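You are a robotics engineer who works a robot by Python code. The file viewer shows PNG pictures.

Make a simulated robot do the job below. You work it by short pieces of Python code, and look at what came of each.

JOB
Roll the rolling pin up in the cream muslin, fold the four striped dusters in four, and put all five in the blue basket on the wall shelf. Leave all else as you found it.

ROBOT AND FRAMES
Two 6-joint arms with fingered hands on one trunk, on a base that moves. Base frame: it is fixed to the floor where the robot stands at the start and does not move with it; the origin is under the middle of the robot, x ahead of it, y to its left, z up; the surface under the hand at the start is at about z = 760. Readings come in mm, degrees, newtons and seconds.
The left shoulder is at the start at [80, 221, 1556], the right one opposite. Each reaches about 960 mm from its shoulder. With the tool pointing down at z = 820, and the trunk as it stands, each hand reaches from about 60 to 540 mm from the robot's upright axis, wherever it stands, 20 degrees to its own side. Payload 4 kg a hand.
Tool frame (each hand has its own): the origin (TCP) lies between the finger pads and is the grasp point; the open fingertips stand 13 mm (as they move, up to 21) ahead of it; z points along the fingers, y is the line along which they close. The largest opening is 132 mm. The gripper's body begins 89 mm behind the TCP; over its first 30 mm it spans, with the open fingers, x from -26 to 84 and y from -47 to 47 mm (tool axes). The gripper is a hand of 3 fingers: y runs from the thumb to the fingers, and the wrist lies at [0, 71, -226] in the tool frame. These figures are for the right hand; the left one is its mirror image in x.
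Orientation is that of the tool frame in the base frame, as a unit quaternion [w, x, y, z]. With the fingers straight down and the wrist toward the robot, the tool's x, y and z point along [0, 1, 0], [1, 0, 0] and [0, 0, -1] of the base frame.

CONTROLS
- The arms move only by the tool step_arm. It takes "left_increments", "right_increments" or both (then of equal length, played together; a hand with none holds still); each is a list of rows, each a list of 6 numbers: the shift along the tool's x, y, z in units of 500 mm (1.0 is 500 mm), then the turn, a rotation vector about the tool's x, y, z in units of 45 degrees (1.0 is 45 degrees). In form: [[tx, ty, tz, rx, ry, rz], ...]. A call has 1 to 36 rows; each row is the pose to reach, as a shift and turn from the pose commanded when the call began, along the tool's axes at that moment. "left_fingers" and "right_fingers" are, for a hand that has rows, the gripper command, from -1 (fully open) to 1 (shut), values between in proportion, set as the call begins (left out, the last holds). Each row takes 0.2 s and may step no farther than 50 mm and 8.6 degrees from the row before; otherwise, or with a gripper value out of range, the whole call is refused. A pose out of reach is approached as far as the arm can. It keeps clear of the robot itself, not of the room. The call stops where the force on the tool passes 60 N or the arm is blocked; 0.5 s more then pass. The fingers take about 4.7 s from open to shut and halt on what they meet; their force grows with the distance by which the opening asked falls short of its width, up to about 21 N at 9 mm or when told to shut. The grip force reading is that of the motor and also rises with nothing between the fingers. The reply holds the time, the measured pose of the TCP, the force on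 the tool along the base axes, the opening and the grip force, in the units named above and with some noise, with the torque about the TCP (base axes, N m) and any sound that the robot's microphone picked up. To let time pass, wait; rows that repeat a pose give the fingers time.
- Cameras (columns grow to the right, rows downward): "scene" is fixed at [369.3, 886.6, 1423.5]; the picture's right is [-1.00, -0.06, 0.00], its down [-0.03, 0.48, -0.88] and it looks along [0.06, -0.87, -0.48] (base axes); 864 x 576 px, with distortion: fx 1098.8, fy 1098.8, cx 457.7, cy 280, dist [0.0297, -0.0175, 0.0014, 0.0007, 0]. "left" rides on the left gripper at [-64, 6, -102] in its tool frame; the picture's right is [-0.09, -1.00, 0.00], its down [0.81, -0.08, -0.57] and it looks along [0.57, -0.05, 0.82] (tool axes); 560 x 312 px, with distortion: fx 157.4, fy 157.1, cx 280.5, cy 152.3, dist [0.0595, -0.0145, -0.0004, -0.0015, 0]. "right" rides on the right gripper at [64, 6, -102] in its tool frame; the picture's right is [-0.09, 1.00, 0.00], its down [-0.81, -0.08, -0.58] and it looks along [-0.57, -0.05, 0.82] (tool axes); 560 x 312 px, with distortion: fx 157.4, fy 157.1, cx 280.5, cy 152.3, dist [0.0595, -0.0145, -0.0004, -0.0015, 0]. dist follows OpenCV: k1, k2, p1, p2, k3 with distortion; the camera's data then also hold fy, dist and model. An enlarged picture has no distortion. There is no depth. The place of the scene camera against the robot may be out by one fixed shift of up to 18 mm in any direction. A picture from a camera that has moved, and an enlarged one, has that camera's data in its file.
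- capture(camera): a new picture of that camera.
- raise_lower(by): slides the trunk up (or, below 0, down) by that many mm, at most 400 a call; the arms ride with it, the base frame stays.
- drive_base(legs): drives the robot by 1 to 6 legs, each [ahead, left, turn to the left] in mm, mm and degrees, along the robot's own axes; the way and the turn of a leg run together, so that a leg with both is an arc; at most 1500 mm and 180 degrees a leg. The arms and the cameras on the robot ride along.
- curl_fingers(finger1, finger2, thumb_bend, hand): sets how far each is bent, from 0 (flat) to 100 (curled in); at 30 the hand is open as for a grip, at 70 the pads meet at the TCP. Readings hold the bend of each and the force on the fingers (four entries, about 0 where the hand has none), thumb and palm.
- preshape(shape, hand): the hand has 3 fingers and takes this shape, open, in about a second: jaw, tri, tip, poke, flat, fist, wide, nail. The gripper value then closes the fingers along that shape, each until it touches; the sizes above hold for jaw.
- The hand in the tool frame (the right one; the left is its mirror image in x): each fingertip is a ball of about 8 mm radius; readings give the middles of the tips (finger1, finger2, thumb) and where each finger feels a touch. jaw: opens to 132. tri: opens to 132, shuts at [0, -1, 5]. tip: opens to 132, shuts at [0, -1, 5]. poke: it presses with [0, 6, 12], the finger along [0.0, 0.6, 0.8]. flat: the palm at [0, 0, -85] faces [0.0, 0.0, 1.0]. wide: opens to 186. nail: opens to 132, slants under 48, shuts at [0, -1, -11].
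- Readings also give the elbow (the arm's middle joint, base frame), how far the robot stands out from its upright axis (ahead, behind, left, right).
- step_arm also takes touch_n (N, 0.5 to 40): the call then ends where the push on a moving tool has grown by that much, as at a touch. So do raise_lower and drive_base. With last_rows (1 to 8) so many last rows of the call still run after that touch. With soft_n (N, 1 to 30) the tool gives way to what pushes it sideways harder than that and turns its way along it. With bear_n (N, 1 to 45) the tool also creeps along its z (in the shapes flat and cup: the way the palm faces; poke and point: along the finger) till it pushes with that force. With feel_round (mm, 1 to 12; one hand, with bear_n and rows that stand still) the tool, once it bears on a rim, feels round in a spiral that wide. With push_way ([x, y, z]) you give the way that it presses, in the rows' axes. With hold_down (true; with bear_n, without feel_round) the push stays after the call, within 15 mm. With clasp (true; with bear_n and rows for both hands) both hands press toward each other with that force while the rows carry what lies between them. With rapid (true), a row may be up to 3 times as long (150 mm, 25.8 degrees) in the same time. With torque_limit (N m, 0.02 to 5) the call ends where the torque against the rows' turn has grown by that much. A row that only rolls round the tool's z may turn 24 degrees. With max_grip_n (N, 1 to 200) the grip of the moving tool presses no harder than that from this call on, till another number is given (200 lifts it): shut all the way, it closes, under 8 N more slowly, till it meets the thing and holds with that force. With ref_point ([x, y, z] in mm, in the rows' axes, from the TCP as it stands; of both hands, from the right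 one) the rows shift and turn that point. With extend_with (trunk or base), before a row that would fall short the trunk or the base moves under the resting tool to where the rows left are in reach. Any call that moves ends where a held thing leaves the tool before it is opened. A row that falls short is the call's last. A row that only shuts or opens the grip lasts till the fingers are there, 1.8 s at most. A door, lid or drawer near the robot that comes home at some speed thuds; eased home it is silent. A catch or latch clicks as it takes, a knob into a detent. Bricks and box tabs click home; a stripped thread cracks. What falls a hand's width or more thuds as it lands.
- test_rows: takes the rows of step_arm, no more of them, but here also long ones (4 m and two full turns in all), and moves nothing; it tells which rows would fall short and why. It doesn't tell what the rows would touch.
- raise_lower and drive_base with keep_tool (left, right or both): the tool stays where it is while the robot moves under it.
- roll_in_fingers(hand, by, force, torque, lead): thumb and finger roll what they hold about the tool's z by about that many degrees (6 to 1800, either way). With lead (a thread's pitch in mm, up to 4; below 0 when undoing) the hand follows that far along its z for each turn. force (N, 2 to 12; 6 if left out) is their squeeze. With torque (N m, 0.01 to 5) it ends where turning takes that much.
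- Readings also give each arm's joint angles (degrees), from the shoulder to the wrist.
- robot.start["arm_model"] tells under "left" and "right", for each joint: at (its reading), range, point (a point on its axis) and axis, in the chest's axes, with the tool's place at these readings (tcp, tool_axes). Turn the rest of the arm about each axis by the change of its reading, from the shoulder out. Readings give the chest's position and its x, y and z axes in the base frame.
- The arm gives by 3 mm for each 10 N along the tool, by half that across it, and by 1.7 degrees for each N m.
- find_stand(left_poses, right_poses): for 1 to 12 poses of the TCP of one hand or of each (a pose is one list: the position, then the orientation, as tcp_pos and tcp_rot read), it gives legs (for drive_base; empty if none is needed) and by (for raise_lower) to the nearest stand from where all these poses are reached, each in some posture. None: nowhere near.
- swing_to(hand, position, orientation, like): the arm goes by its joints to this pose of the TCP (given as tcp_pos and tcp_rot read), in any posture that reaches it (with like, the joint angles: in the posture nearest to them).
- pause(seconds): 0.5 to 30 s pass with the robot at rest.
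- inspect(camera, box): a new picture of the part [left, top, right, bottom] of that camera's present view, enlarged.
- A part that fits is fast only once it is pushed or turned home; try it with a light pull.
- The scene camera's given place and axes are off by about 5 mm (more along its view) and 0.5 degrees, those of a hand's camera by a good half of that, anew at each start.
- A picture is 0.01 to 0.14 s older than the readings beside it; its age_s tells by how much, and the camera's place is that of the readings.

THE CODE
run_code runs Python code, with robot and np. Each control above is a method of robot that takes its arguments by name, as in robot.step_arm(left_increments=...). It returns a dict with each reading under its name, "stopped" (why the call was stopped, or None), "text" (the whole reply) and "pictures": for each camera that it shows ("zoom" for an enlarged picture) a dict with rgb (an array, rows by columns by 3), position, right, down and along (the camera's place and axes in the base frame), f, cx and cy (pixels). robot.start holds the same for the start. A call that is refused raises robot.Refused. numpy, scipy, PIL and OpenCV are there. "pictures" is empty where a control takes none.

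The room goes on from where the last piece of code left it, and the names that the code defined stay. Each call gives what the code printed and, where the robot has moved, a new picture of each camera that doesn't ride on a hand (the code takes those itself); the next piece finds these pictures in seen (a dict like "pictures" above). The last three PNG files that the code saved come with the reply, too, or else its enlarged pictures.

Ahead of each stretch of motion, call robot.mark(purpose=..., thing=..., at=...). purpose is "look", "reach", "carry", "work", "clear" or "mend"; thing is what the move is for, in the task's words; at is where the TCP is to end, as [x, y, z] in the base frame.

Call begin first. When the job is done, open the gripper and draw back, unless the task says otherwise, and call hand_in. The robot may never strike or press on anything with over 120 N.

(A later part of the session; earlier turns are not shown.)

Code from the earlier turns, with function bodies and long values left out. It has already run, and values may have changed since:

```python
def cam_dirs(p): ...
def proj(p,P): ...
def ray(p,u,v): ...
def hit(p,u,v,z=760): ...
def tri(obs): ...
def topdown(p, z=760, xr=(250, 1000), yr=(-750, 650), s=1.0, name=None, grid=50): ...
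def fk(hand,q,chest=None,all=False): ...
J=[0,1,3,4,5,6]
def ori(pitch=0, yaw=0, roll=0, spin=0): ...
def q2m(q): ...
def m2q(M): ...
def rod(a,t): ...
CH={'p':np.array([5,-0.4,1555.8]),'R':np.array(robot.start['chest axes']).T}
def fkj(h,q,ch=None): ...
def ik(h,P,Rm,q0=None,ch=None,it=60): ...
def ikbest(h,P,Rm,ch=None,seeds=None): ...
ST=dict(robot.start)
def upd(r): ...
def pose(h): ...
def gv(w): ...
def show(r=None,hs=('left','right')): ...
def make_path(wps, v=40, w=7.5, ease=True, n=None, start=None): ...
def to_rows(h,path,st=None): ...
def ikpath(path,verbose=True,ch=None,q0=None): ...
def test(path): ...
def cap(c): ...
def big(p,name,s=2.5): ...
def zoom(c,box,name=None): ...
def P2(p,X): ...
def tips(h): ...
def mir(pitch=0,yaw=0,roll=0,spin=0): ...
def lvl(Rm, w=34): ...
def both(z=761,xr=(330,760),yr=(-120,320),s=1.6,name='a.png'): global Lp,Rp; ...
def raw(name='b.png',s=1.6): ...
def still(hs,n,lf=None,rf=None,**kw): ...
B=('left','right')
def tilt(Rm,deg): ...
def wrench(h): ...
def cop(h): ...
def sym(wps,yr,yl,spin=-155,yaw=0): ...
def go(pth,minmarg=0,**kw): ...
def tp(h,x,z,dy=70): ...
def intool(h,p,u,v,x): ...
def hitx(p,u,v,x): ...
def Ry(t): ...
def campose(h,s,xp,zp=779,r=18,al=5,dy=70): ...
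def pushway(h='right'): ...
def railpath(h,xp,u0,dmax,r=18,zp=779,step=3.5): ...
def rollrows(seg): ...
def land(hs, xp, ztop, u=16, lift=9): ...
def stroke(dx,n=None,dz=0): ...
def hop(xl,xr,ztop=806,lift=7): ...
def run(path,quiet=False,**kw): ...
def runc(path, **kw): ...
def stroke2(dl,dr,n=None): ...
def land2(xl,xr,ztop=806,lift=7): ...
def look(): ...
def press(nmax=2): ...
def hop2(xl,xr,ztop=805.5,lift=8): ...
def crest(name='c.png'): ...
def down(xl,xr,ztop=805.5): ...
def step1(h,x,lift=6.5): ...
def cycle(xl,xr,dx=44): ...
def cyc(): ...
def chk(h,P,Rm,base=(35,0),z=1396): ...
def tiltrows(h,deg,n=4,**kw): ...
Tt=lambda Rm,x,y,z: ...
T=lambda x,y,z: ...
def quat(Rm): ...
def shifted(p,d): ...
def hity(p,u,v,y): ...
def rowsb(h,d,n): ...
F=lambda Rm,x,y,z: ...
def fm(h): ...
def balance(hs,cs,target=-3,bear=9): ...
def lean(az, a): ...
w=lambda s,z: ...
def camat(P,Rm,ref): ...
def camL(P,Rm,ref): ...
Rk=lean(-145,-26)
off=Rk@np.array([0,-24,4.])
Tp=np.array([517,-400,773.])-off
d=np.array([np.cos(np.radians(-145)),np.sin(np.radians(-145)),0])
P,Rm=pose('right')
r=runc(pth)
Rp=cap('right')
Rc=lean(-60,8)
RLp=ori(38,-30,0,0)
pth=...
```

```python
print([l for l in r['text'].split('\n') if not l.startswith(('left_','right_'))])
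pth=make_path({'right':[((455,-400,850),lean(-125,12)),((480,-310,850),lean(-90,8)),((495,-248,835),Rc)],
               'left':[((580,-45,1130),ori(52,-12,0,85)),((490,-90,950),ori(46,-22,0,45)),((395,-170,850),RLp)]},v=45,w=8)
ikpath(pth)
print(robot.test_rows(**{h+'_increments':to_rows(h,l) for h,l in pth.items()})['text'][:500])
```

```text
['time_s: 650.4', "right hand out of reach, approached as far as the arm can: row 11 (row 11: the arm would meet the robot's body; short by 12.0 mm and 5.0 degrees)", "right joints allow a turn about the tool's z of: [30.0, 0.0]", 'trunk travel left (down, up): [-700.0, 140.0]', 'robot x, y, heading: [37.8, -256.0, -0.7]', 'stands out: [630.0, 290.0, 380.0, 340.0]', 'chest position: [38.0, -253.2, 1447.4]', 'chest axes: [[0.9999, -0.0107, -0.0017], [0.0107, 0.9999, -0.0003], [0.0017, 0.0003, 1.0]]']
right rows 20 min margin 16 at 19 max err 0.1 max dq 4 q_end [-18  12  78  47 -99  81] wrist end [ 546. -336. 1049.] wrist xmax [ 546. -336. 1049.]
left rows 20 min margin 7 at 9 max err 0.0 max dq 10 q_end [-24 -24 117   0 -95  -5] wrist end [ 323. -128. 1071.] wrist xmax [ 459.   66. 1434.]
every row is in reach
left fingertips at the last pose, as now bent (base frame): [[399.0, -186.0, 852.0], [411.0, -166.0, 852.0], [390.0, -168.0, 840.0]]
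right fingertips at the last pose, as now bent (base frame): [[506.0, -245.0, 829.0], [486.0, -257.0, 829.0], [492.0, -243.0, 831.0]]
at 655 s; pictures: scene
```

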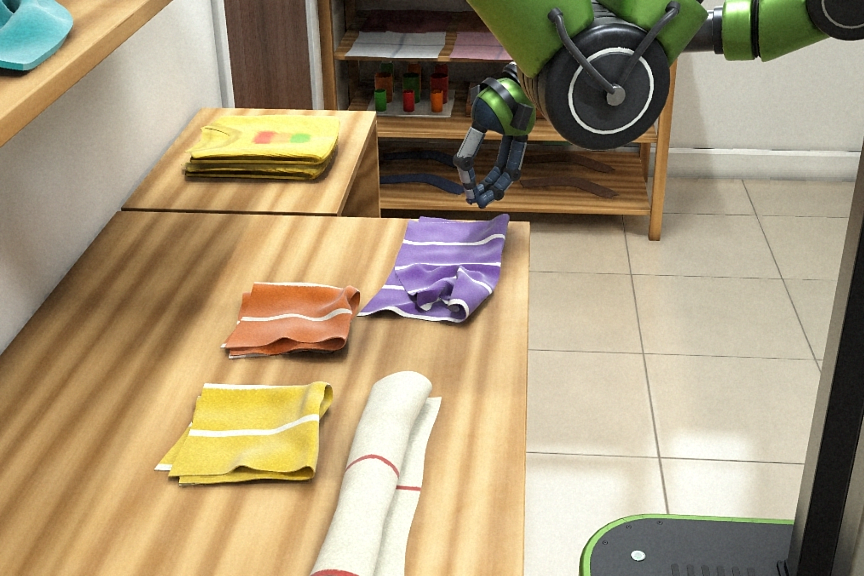

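```python
robot.mark(purpose='mend',thing='purple striped duster',at=[495,-248,835])
r=go(pth,rf=26,lf=60)
Rp=cap('right'); Lp=cap('left'); big(Rp,'b.png'); big(Lp,'a.png'); pzC=zoom('scene',(370,250,500,336),'z.png');
```

```text
t 659.6 stopped: None | base [37.8, -256.0, -0.7] chest [37.7, -253.2, 1447.4]
  right [494.4, -247.5, 834.7] F [0.3, -0.1, 0.6] w 26.6 gf 0.0 ff [0.1, 0.0, 0.0, 0.0, 0.0, 0.0] q [-19  11  79  47 -99  82]
  left [395.2, -170.1, 849.4] F [0.0, 0.4, 1.2] w 59.5 gf 0.1 ff [0.1, 0.0, 0.0, 0.1, 0.0, 0.0] q [-25 -24 117   0 -95  -4]
at 660 s; pictures: scene, b.png, a.png, z.png
```

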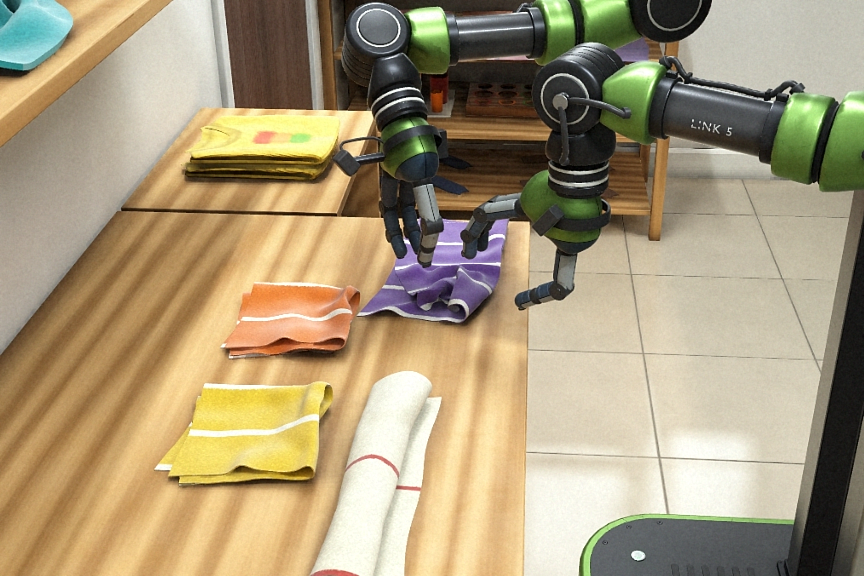

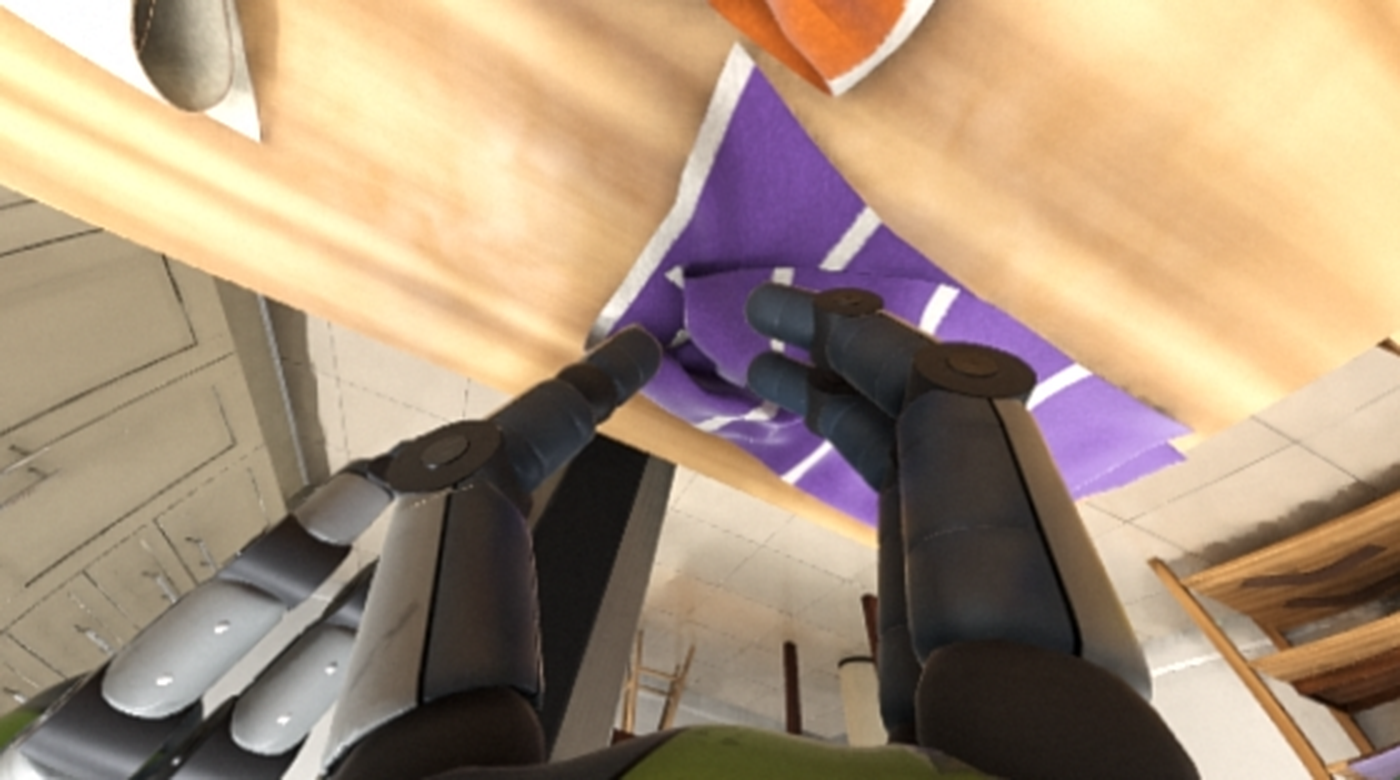

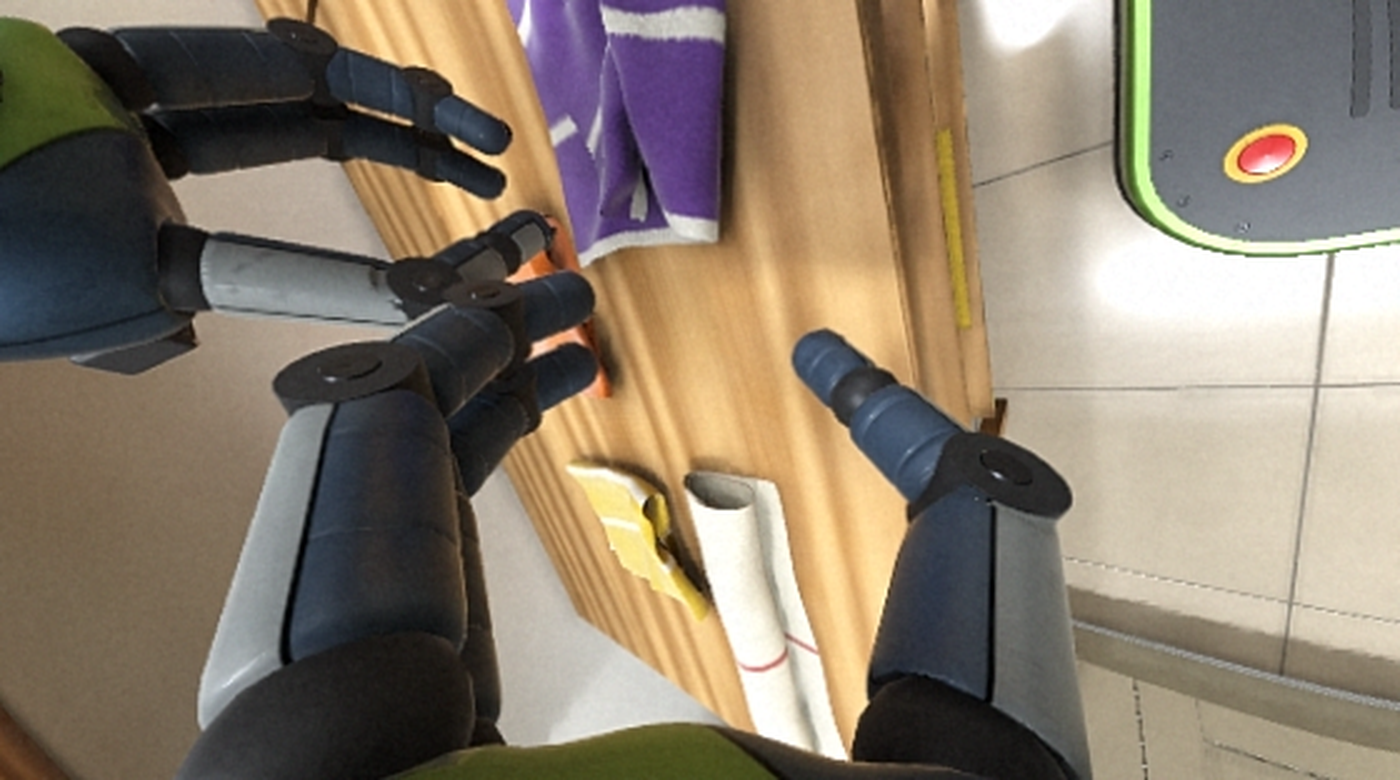

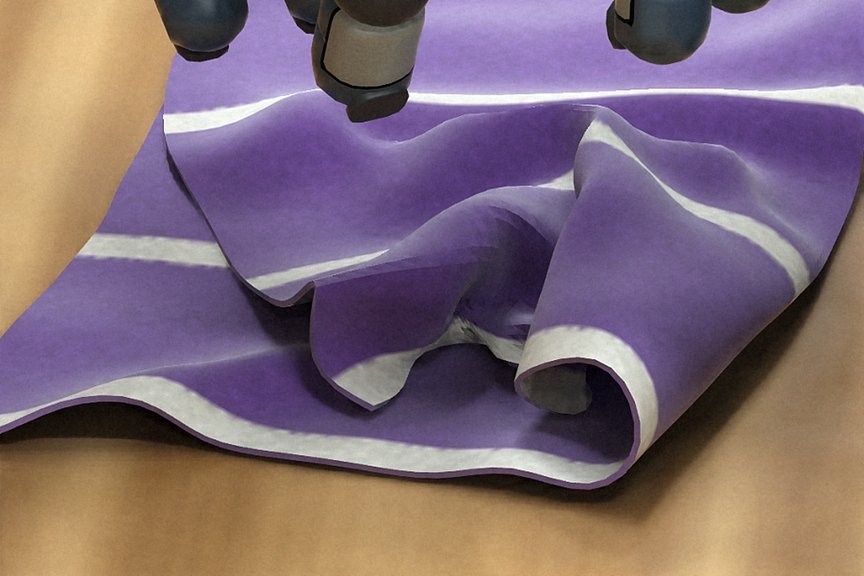

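```python
for n,(a,b) in dict(crest=((686,278),(315,283)),corner=((668,274),(372,408)),midstripe=((782,268),(255,288)),L4corner=((739,43),None),knot=((682,338),(462,325))).items():
    if b: print(n,tri([(Rp,a[0]/2.5,a[1]/2.5),(pzC,*b)]))
    else: print(n,hit(Rp,a[0]/2.5,a[1]/2.5,762))
print('fold corner',tri([(Lp,718/2.5,240/2.5),(pzC,636,440)]), hit(Lp,718/2.5,240/2.5,768), hit(Lp,722/2.5,100/2.5,768))
zoom('right',(235,85,335,175),'z.png'); topdown(Rp,775,(400,590),(-340,-170),4.5,'a.png');
```

```text
crest (array([ 490.73031714, -233.68230769,  785.75669265]), [2.9619932908724924, 2.961993290872435])
corner (array([ 479.94113202, -225.58507895,  765.3808307 ]), [2.7105558241733996, 2.7105558241733765])
midstripe (array([ 505.46837277, -269.63248375,  764.18468163]), [2.7512894977037363, 2.751289497703673])
L4corner [ 564.59176016 -217.25873447  762.        ]
knot (array([ 462.12088239, -242.48388831,  775.27552343]), [0.7703845210231759, 0.770384521023096])
fold corner (array([ 430.26141658, -204.48299977,  775.48472632]), [1.122607681414465, 1.122607681414499]) [ 437.26602345 -205.23481965  768.        ] [ 415.30990326 -254.96711974  768.        ]
at 660 s; pictures: z.png, a.png
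```

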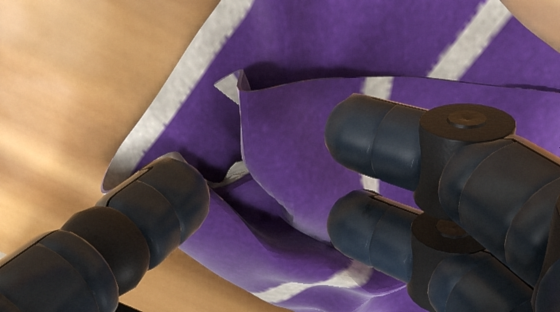

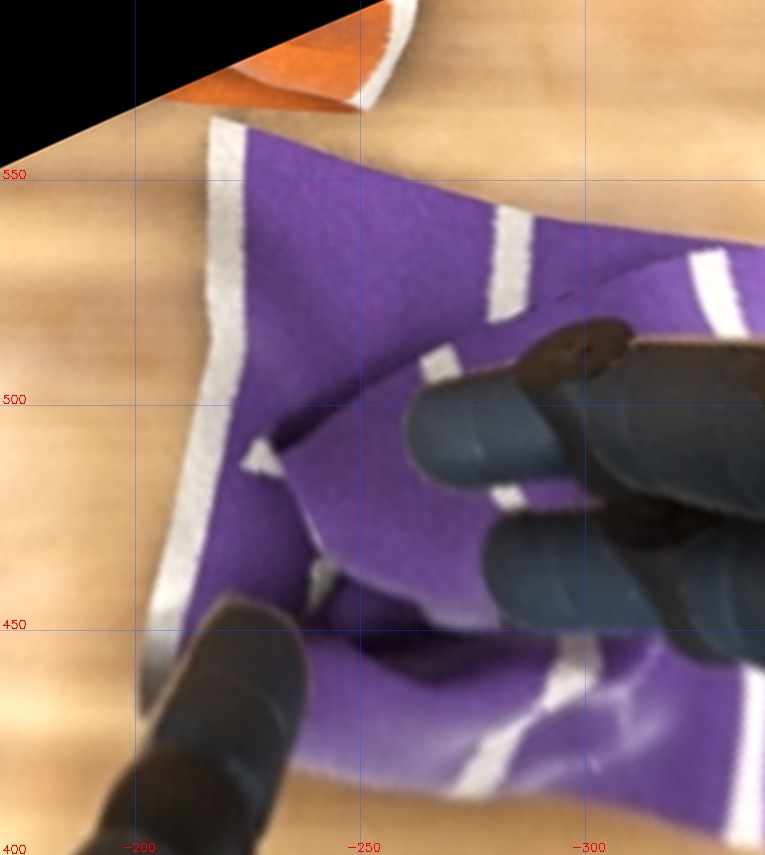

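```python
Rc0=lean(-62,0)
robot.mark(purpose='mend',thing='purple striped duster',at=[484,-239,780])
pth=make_path({'right':[((485,-240,808),Rc0),((484,-239,779.5),Rc0)],'left':[((388,-172,846),RLp),((383,-175,840),RLp)]},v=16)
r=go(pth,quiet=True)
r=still(['right'],6,rf=0,max_grip_n=8)
pzC=zoom('scene',(370,250,500,336),'z.png'); zoom('right',(215,75,355,195),'a.png');
```

```text
t 664.2 stopped: None | base [37.8, -256.0, -0.7] chest [37.3, -253.1, 1447.4]
  right [483.9, -239.0, 779.4] F [0.4, -0.1, 1.1] w 0.0 gf 7.6 ff [0.0, 0.1, 0.0, 0.0, 0.0, 0.0] q [-24  10  73  40 -88  82]
at 664 s; pictures: scene, z.png, a.png
```

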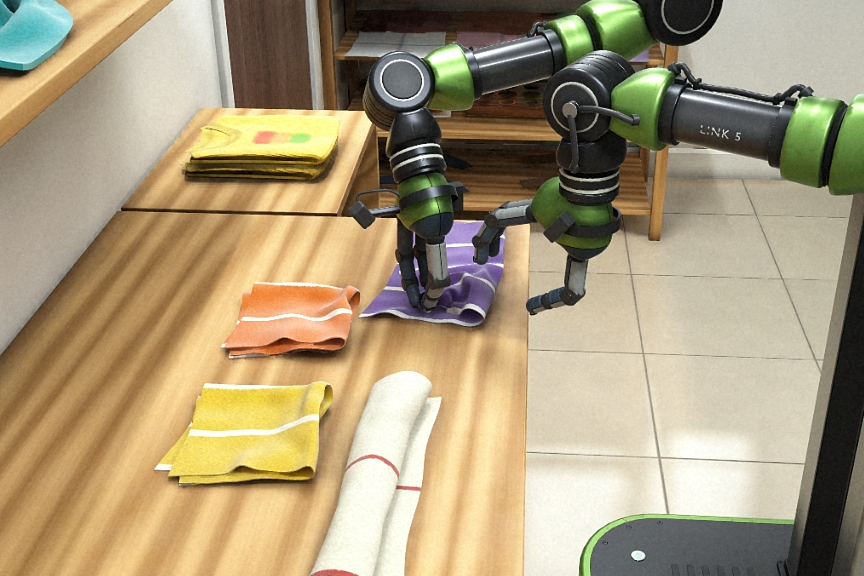

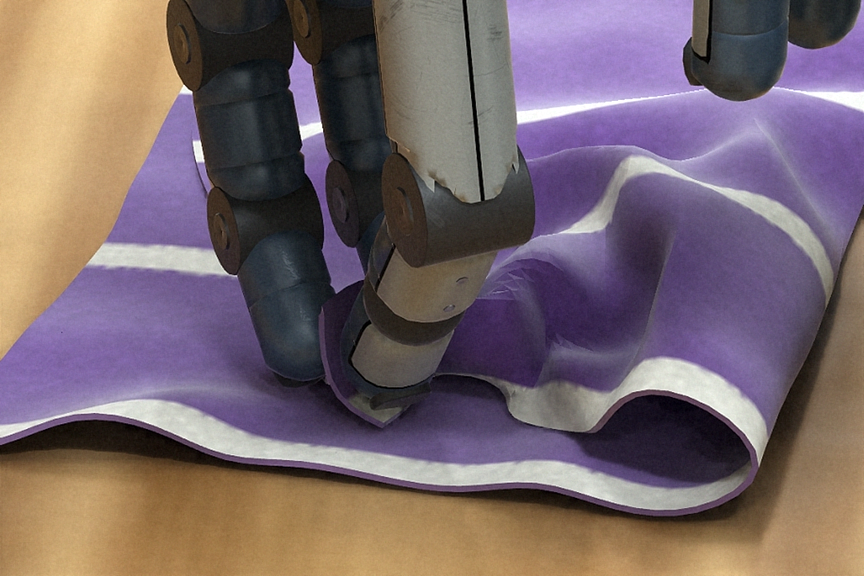

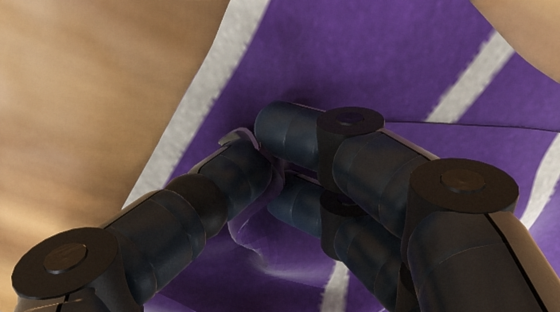

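```python
robot.mark(purpose='mend',thing='purple striped duster',at=[540,-240,786])
pth=make_path({'right':[((500,-239,790),Rc0),((540,-240,787),lean(-80,0))]},v=11,w=5)
r=runc(pth); show(r,['right'])
pzC=zoom('scene',(345,215,525,335),'z.png'); Rp=cap('right'); big(Rp,'b.png')
```

```text
t 666.4 stopped: None | base [37.8, -256.0, -0.7] chest [37.5, -253.1, 1447.4]
  right [539.9, -240.3, 786.7] F [-0.5, -0.1, 0.2] w 0.0 gf 8.3 ff [0.0, 0.1, 0.0, 0.0, 0.0, 0.1] q [-21  15  68  40 -77  93]
at 666 s; pictures: scene, z.png, b.png
```

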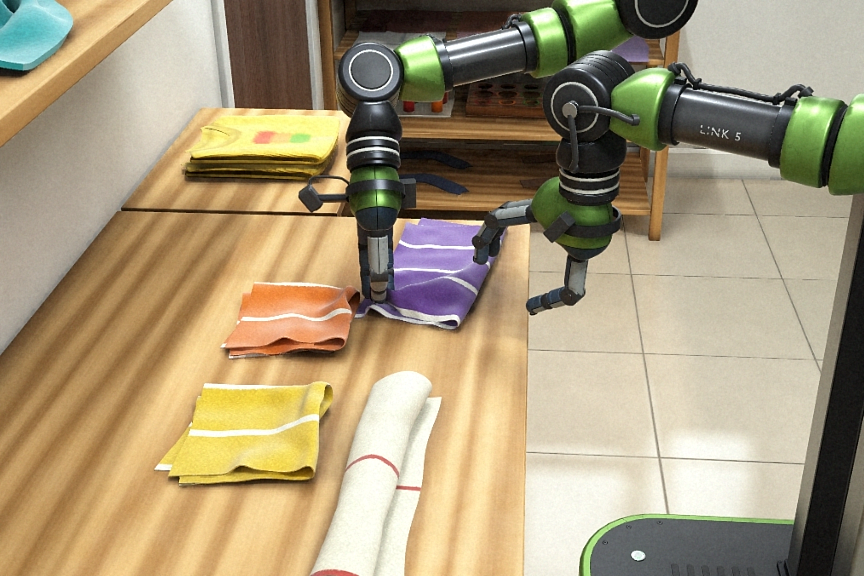

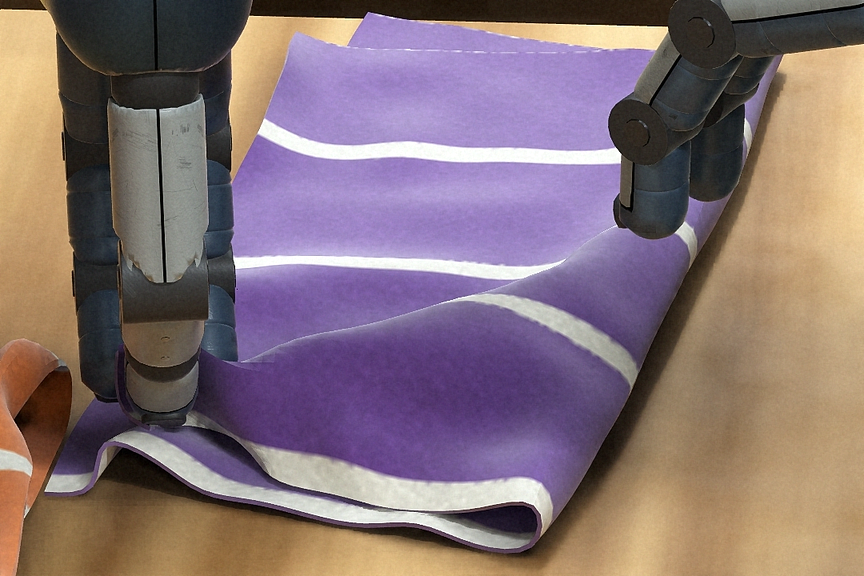

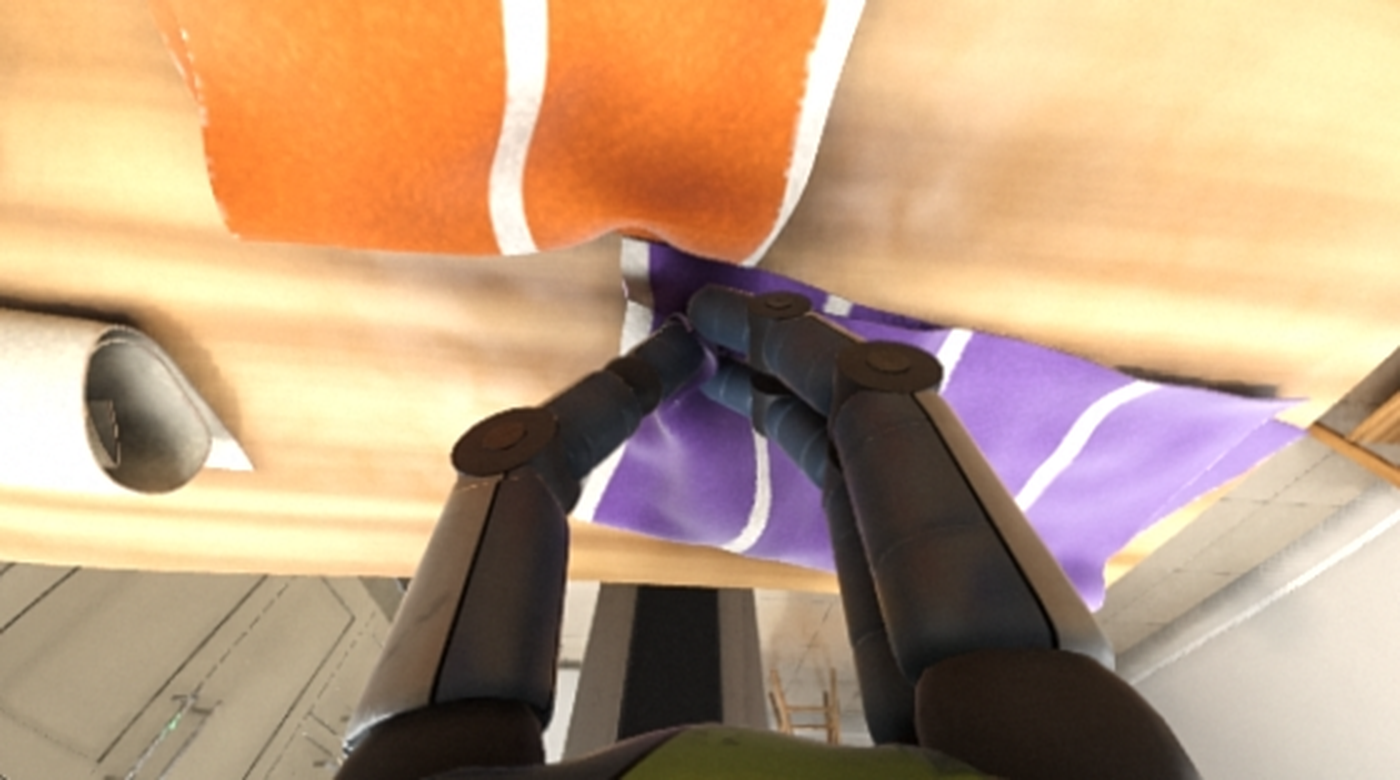

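```python
robot.mark(purpose='mend',thing='purple striped duster',at=[475,-335,850])
r=still(['right'],3,rf=20)
pth=make_path({'right':[((538,-236,812),lean(-82,0)),((510,-275,850),lean(-92,0)),((480,-330,855),lean(-100,0))],
               'left':[((400,-150,880),ori(42,-26,0,12)),((500,-85,990),ori(48,-20,0,60)),((585,-45,1150),ori(54,-12,0,88))]},v=[22,45,45],w=8)
ikpath(pth)
r=go(pth,lf=4)
Rp=cap('right'); big(Rp,'b.png'); topdown(Rp,764,(360,620),(-520,-160),2.5,'a.png'); zoom('scene',(340,190,540,340),'z.png');
```

```text
t 667.8 stopped: None | base [37.8, -256.0, -0.7] chest [37.6, -253.1, 1447.4]
  right [539.6, -240.0, 787.2] F [0.1, -0.1, -0.1] w 21.3 gf 0.0 ff [0.0, 0.0, 0.0, 0.0, 0.0, 0.1] q [-21  15  68  40 -78  93]
right rows 16 min margin 33 at 15 max err 0.1 max dq 3 q_end [-12  -3 100  37 -82 112] wrist end [ 468. -400. 1081.] wrist xmax [ 552. -309. 1017.]
left rows 16 min margin 10 at 9 max err 0.0 max dq 10 q_end [  18    2  132   60 -100   69] wrist end [ 423.   62. 1285.] wrist xmax [ 423.   62. 1285.]
t 671.5 stopped: None | base [37.8, -256.0, -0.7] chest [38.1, -253.2, 1447.4]
  right [480.4, -330.2, 854.7] F [0.3, 0.4, -0.4] w 21.3 gf 0.0 ff [0.0, 0.1, 0.0, 0.0, 0.0, 0.0] q [-12  -3 101  37 -82 112]
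  left [584.2, -45.1, 1149.6] F [-0.3, -0.8, 2.0] w 4.0 gf 0.1 ff [0.1, 0.0, 0.0, 0.1, 0.1, 0.0] q [  18    1  133   60 -100   69]
at 672 s; pictures: scene, b.png, a.png, z.png
```

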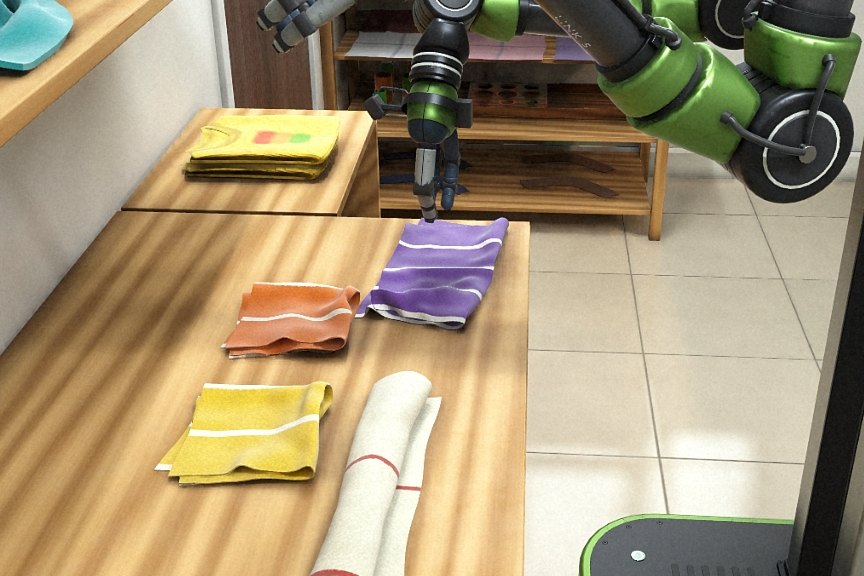

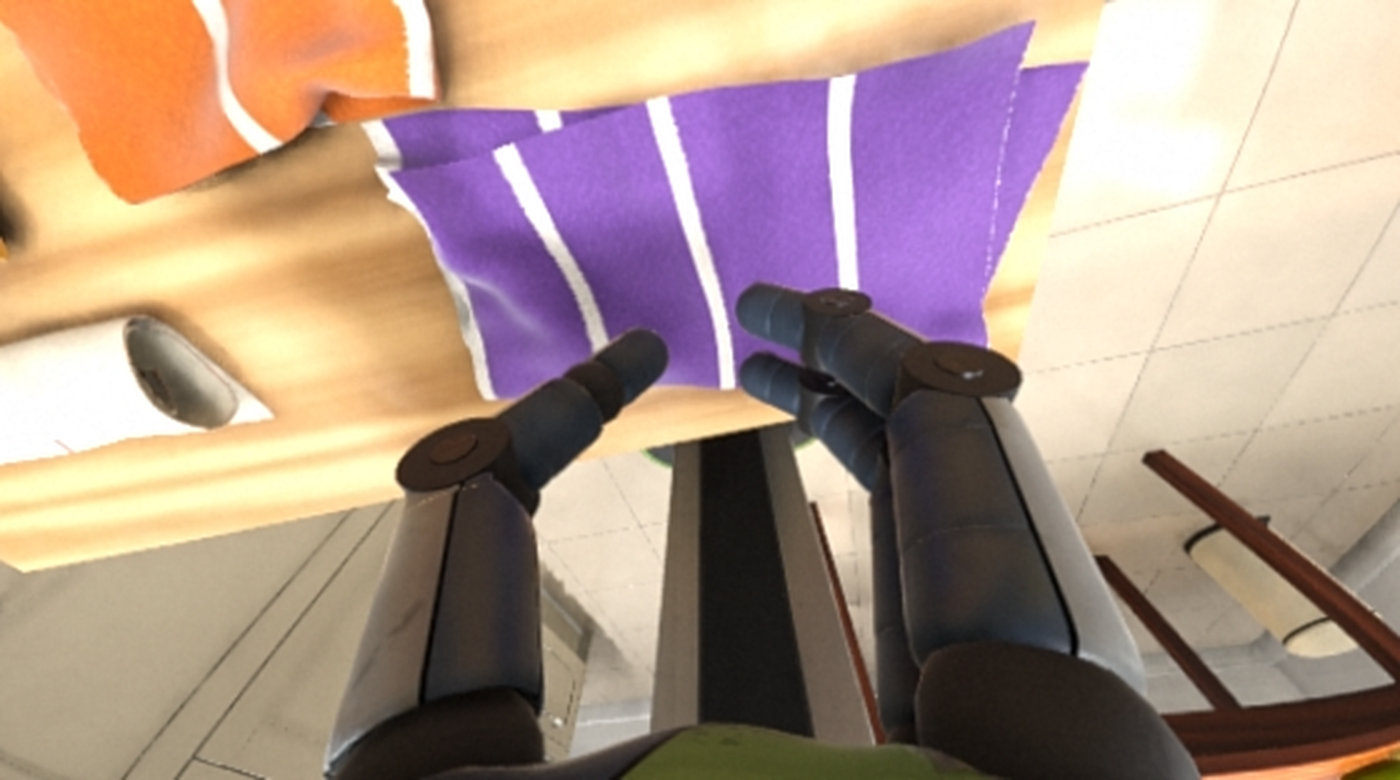

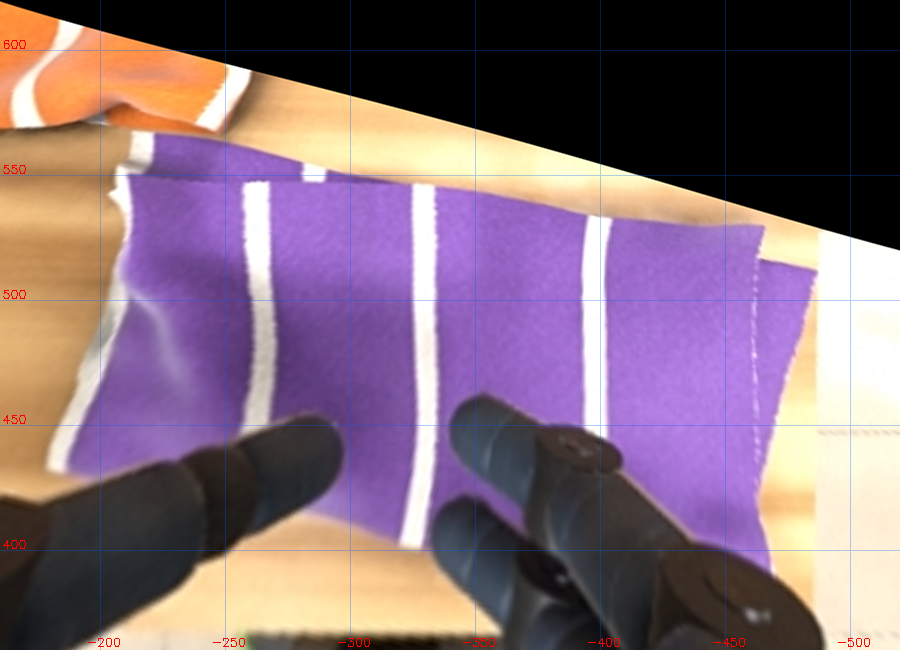

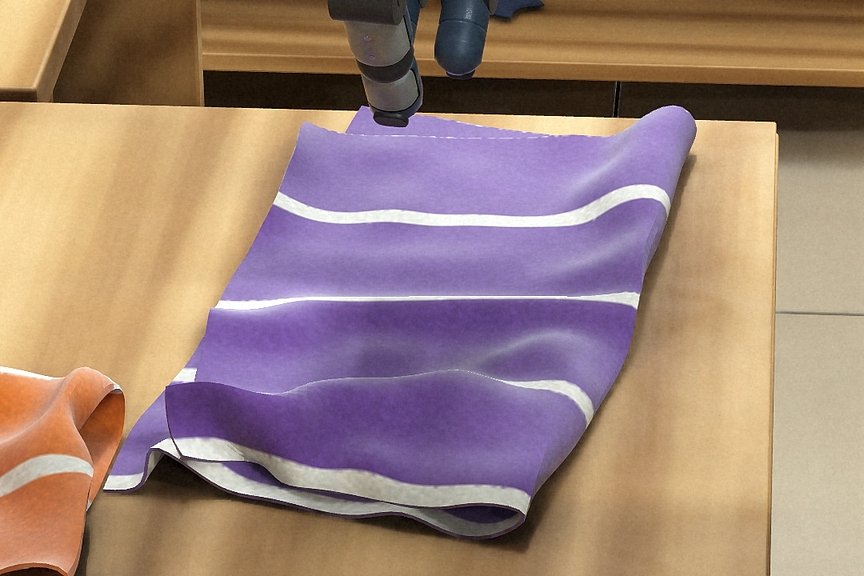

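```python
RPm=tilt(lean(-97,0),-0.5)
robot.mark(purpose='reach',thing='purple striped duster',at=[473,-331,776])
r=go(make_path({'right':[((474,-331,810),RPm),((473,-331,778),RPm)]},v=20),quiet=True,rf=47)
r=still(['right'],1) if ST['right_gripper_width']<44 else r
Z0={h:wrench(h) for h in B}; print(ST['right_ft_force'],ST['right_gripper_width'])
r=still(['right'],5,bear_n=9)
cs={'right':cop('right')}; print(cs,tips('right').round(1))
```

```text
[-0.3, 0.1, 0.2] 46.6
t 674.3 stopped: None | base [37.7, -256.0, -0.7] chest [36.8, -253.1, 1447.5]
  right [473.2, -330.5, 775.6] F [-3.0, 0.0, 10.2] w 46.9 gf 0.1 ff [0.0, 0.0, 0.0, 0.1, 0.1, 0.0] q [-13  -3  87  39 -74 102]
{'right': {'f': array([ -2.6,   0.5, -10. ]), 'm': array([ 0.057, -0.027, -0.02 ]), 'y': np.float64(-6.4), 'x': np.float64(0.7)}} [[ 481.8 -362.5  770.5]
 [ 458.2 -360.6  770.8]
 [ 477.6 -298.6  771.6]]
at 674 s; pictures: scene
```

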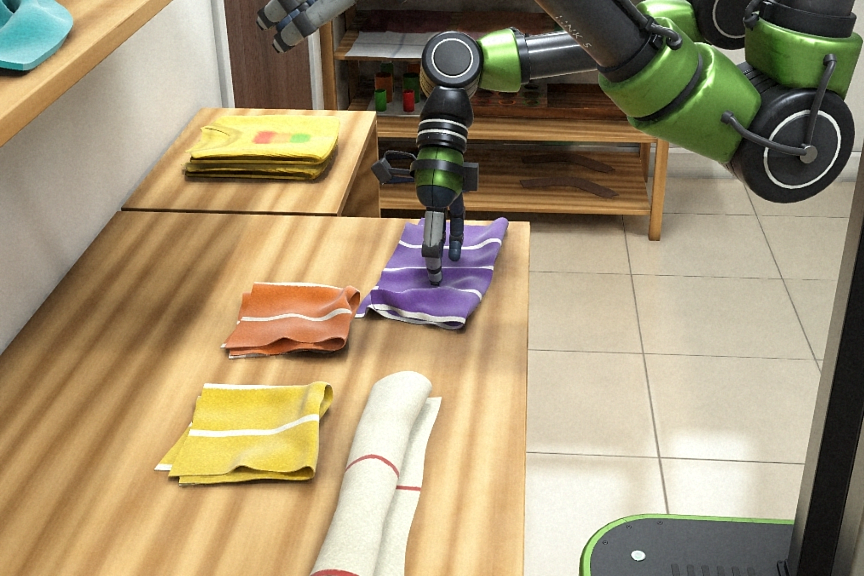

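```python
robot.mark(purpose='work',thing='purple striped duster',at=[473,-331,776])
r=still(['right'],8,rf=0,bear_n=9,max_grip_n=10)
print(tips('right').round(1))
Rp=cap('right'); big(Rp,'b.png'); zoom('scene',(340,190,540,340),'z.png');
```

```text
t 679.2 stopped: None | base [37.8, -256.0, -0.7] chest [36.9, -253.3, 1447.5]
  right [474.1, -331.0, 775.2] F [0.2, -1.5, 8.8] w 2.9 gf 10.0 ff [0.1, 0.0, 0.0, 0.1, 0.1, 0.0] q [-13  -3  87  39 -73 102]
[[ 486.1 -332.9  770.9]
 [ 462.  -332.1  771.2]
 [ 475.7 -316.1  772.7]]
at 679 s; pictures: scene, b.png, z.png
```

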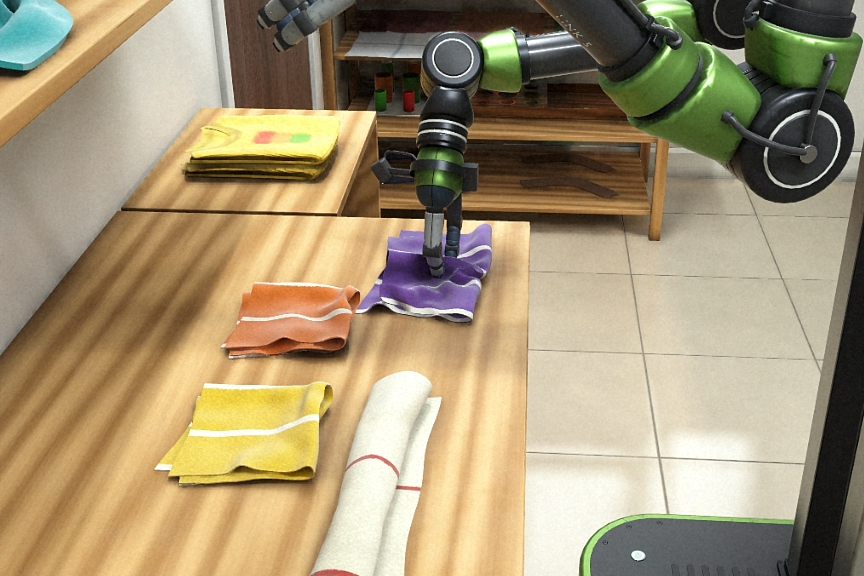

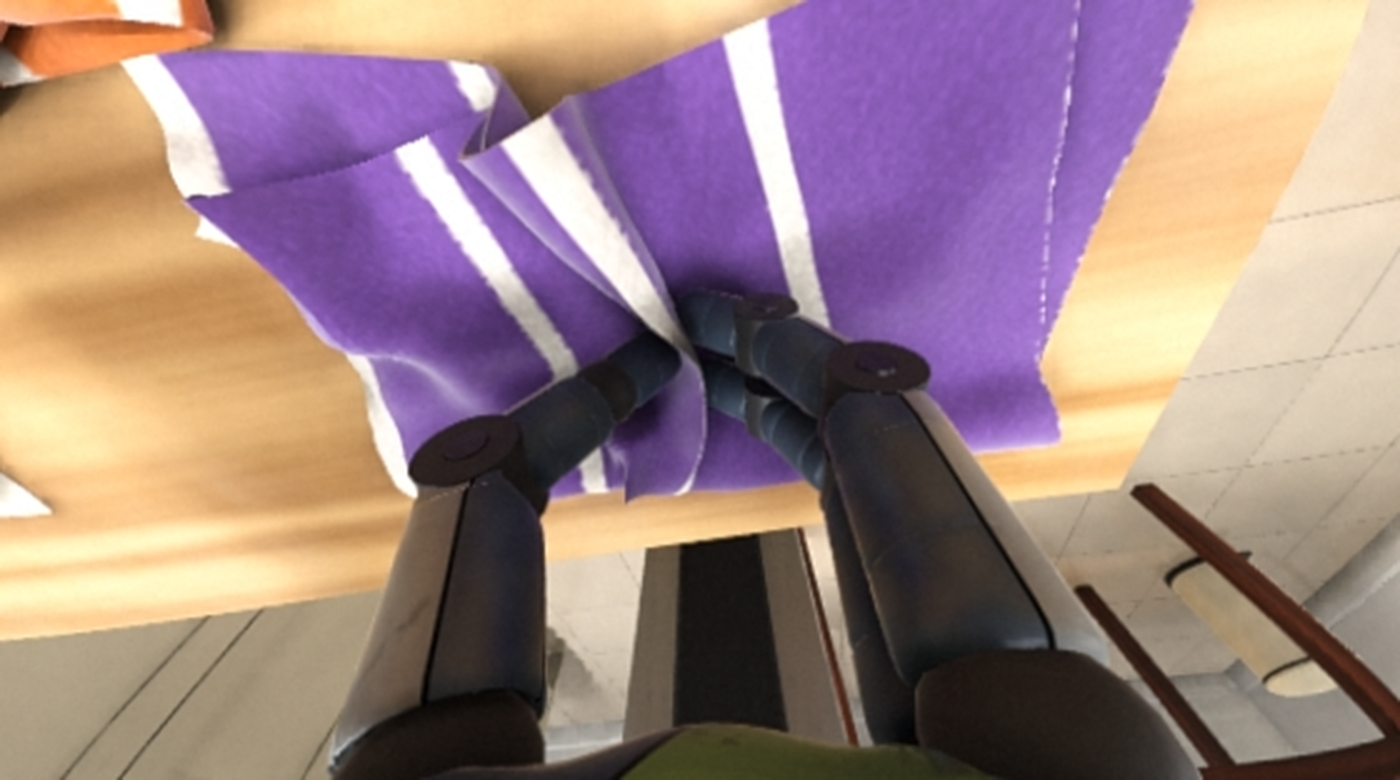

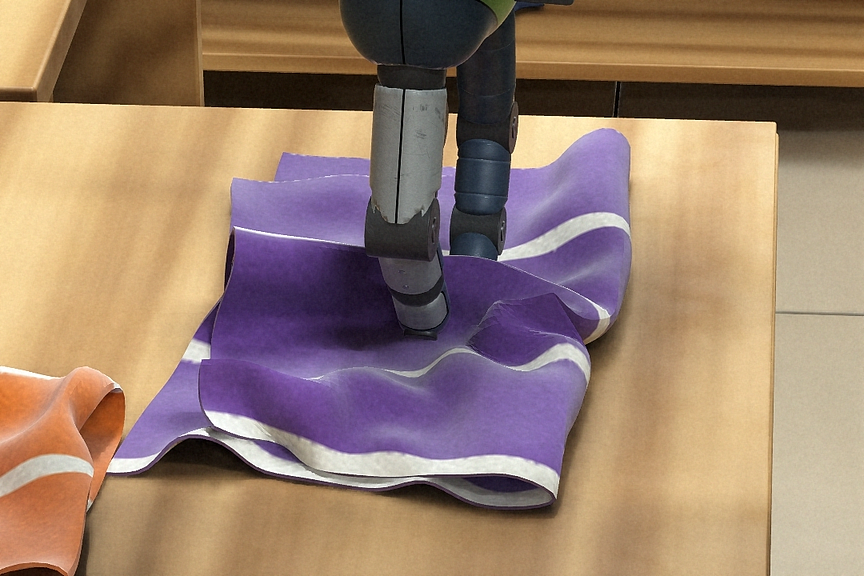

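```python
robot.mark(purpose='work',thing='purple striped duster',at=[485,-325,960])
P,Rm=pose('right')
pth=make_path({'right':[((474,-331,792),lean(-97,2)),((474,-328,850),lean(-97,14)),((478,-328,905),lean(-96,32)),((485,-325,960),lean(-95,42))]},v=[8,20,22,24],w=6)
ikpath(pth)
r=runc(pth); show(r,['right'])
zoom('right',(190,10,390,220),'a.png'); zoom('scene',(310,90,550,270),'z.png');Lp=cap('left'); u=proj(Lp,np.array([[485,-290,900.]]))[0]; print(u); zoom('left',(u[0]-65,u[1]-45,u[0]+65,u[1]+45),'b.png');
```

```text
right rows 13 min margin 21 at 12 max err 0.0 max dq 6 q_end [  8  -3 101  83 -94  97] wrist end [ 467. -528. 1080.] wrist xmax [ 467. -528. 1080.]
t 682.3 stopped: None | base [37.8, -256.0, -0.7] chest [38.0, -253.4, 1447.4]
  right [484.9, -324.7, 956.3] F [0.4, 0.3, 0.9] w 1.9 gf 10.4 ff [0.0, 0.0, 0.0, 0.1, 0.0, 0.1] q [  8  -4 101  82 -95  97]
[395.25940174 211.82863958]
at 683 s; pictures: scene, a.png, z.png, b.png
```

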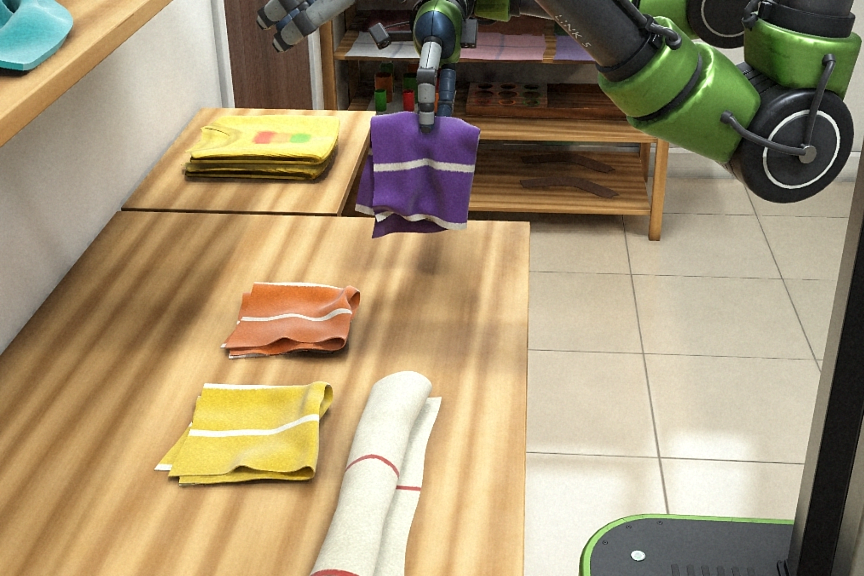

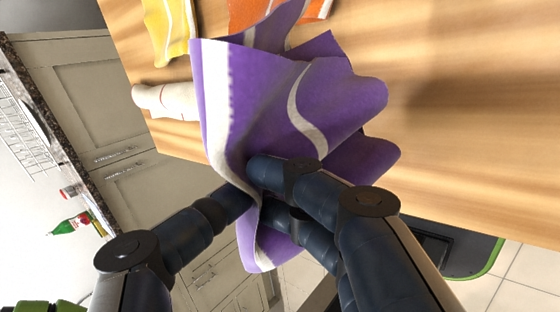

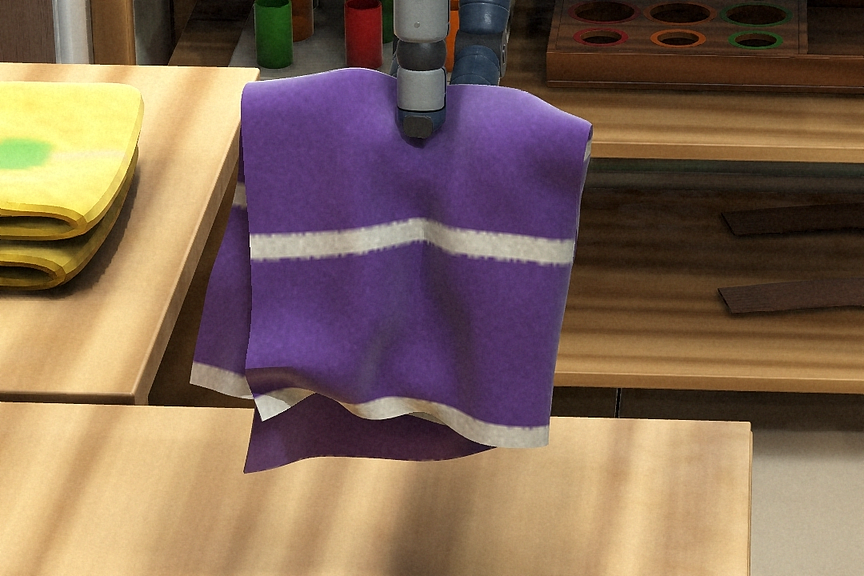

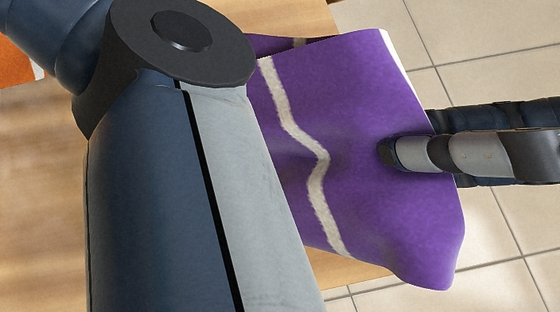

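```python
Wp=[((545,-330,1130),lean(-118,48)),((580,-330,1300),lean(-122,52)),((625,-330,1392),lean(-115,52)),((720,-330,1392),lean(-100,46)),((788,-335,1355),lean(-90,34)),((788,-360,1315),lean(-90,32)),((788,-430,1298),lean(-90,34)),((788,-490,1275),lean(-90,34)),((788,-545,1245),lean(-90,28))]
for dz in (50,75,100):
    ch={'p':np.array(ST['chest position'])+[0,0,dz],'R':CH['R']}
    P,Rm=pose('right'); pth=make_path({'right':Wp},v=30,w=6,start={'right':(P+[0,0,dz],Rm)})
    q=np.array(ST['right_joint angles'],float); L=[]
    for p_,r_ in pth['right']:
        q,e,m=ik('right',p_,r_,q,ch); L.append((int(m),round(e)))
    print(dz,L,np.round(q[J]))
```

```text
50 [(21, 0), (24, 0), (29, 0), (34, 0), (30, 0), (27, 0), (24, 0), (22, 0), (20, 0), (18, 0), (17, 0), (17, 0), (19, 0), (19, 0), (20, 0), (24, 0), (28, 0), (25, 0), (20, 0), (17, 0), (14, 0), (13, 0), (12, 0), (10, 0), (8, 0), (7, 0), (6, 0), (5, 0), (7, 0), (5, 2)] [  19.   79.    8.   66. -107.   80.]
75 [(22, 0), (25, 0), (31, 0), (35, 0), (31, 0), (29, 0), (26, 0), (23, 0), (21, 0), (19, 0), (18, 0), (19, 0), (21, 0), (22, 0), (25, 0), (29, 0), (28, 0), (24, 0), (20, 0), (16, 0), (14, 0), (13, 0), (12, 0), (10, 0), (9, 0), (8, 0), (7, 0), (7, 0), (6, 4), (6, 7)] [  19.   72.   20.   67. -109.   84.]
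100 [(22, 0), (25, 0), (31, 0), (37, 0), (35, 0), (32, 0), (30, 0), (27, 0), (24, 0), (21, 0), (20, 0), (20, 0), (22, 0), (25, 0), (28, 0), (31, 0), (28, 0), (24, 0), (20, 0), (17, 0), (15, 0), (14, 0), (13, 0), (11, 0), (10, 0), (8, 0), (8, 0), (7, 4), (7, 11), (7, 13)] [  19.   75.   10.   65. -106.   77.]
at 683 s; pictures: none, as the robot has not moved
```

```python
robot.mark(purpose='carry',thing='purple striped duster',at=[786,-545,1250])
r=upd(robot.drive_base(legs=[[0,-90,0]]))
r=upd(robot.raise_lower(by=75)); show(r)
Pl=pose('left')[0]
pth=make_path({'right':[((545,-405,1170),lean(-116,48)),((580,-395,1310),lean(-122,52)),((625,-388,1394),lean(-115,52)),((720,-375,1394),lean(-100,44)),((786,-368,1355),lean(-90,28))],
               'left':[((600,-137,1280),ori(56,-11,0,89)),((620,-140,1350),ori(58,-10,0,90)),((632,-143,1390),ori(60,-10,0,90)),((640,-146,1410),ori(60,-10,0,90)),((640,-146,1410),ori(60,-10,0,90))]},v=34,w=6)
ikpath(pth)
t=robot.test_rows(**{h+'_increments':to_rows(h,l) for h,l in pth.items()})['text']; print(t[:200]); assert 'every row is in reach' in t
r=runc(pth); show(r)
zoom('right',(170,10,400,220),'a.png'); zoom('left',(290,10,490,170),'z.png');
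```

```text
t 686.4 stopped: None | base [36.2, -342.5, -0.9] chest [36.8, -342.2, 1522.5]
  left [584.2, -136.2, 1224.2] F [-0.4, -0.5, 1.5] w 4.0 gf 0.0 ff [0.0, 0.1, 0.0, 0.1, 0.0, 0.1] q [  18    1  133   60 -100   69]
  right [483.5, -415.4, 1030.3] F [0.3, 0.2, 1.0] w 1.9 gf 9.7 ff [0.1, 0.0, 0.0, 0.0, 0.0, 0.1] q [  8  -4 101  82 -94  97]
right rows 20 min margin 17 at 19 max err 0.0 max dq 12 q_end [ -3  65  52  69 -98 116] wrist end [ 786. -536. 1521.] wrist xmax [ 786. -536. 1521.]
left rows 20 min margin 10 at 15 max err 0.1 max dq 2 q_end [  14   28  134   62 -105   93] wrist end [ 460.  -42. 1523.] wrist xmax [ 460.  -42. 1523.]
every row is in reach
left fingertips at the last pose, as now bent (base frame): [[652.0, -138.0, 1419.0], [640.0, -136.0, 1398.0], [641.0, -158.0, 1409.0]]
right fingertips at the last pose, as now 
t 691.1 stopped: None | base [36.2, -342.4, -0.9] chest [40.1, -341.7, 1522.4]
  left [640.0, -146.2, 1411.0] F [0.0, -1.0, 1.5] w 4.0 gf 0.0 ff [0.0, 0.0, 0.0, 0.0, 0.0, 0.0] q [  14   28  135   62 -105   94]
  right [786.1, -367.3, 1355.9] F [0.4, -0.1, 0.9] w 1.9 gf 9.8 ff [0.1, 0.1, 0.0, 0.0, 0.0, 0.0] q [ -3  64  56  69 -98 118]
at 691 s; pictures: scene, a.png, z.png
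```

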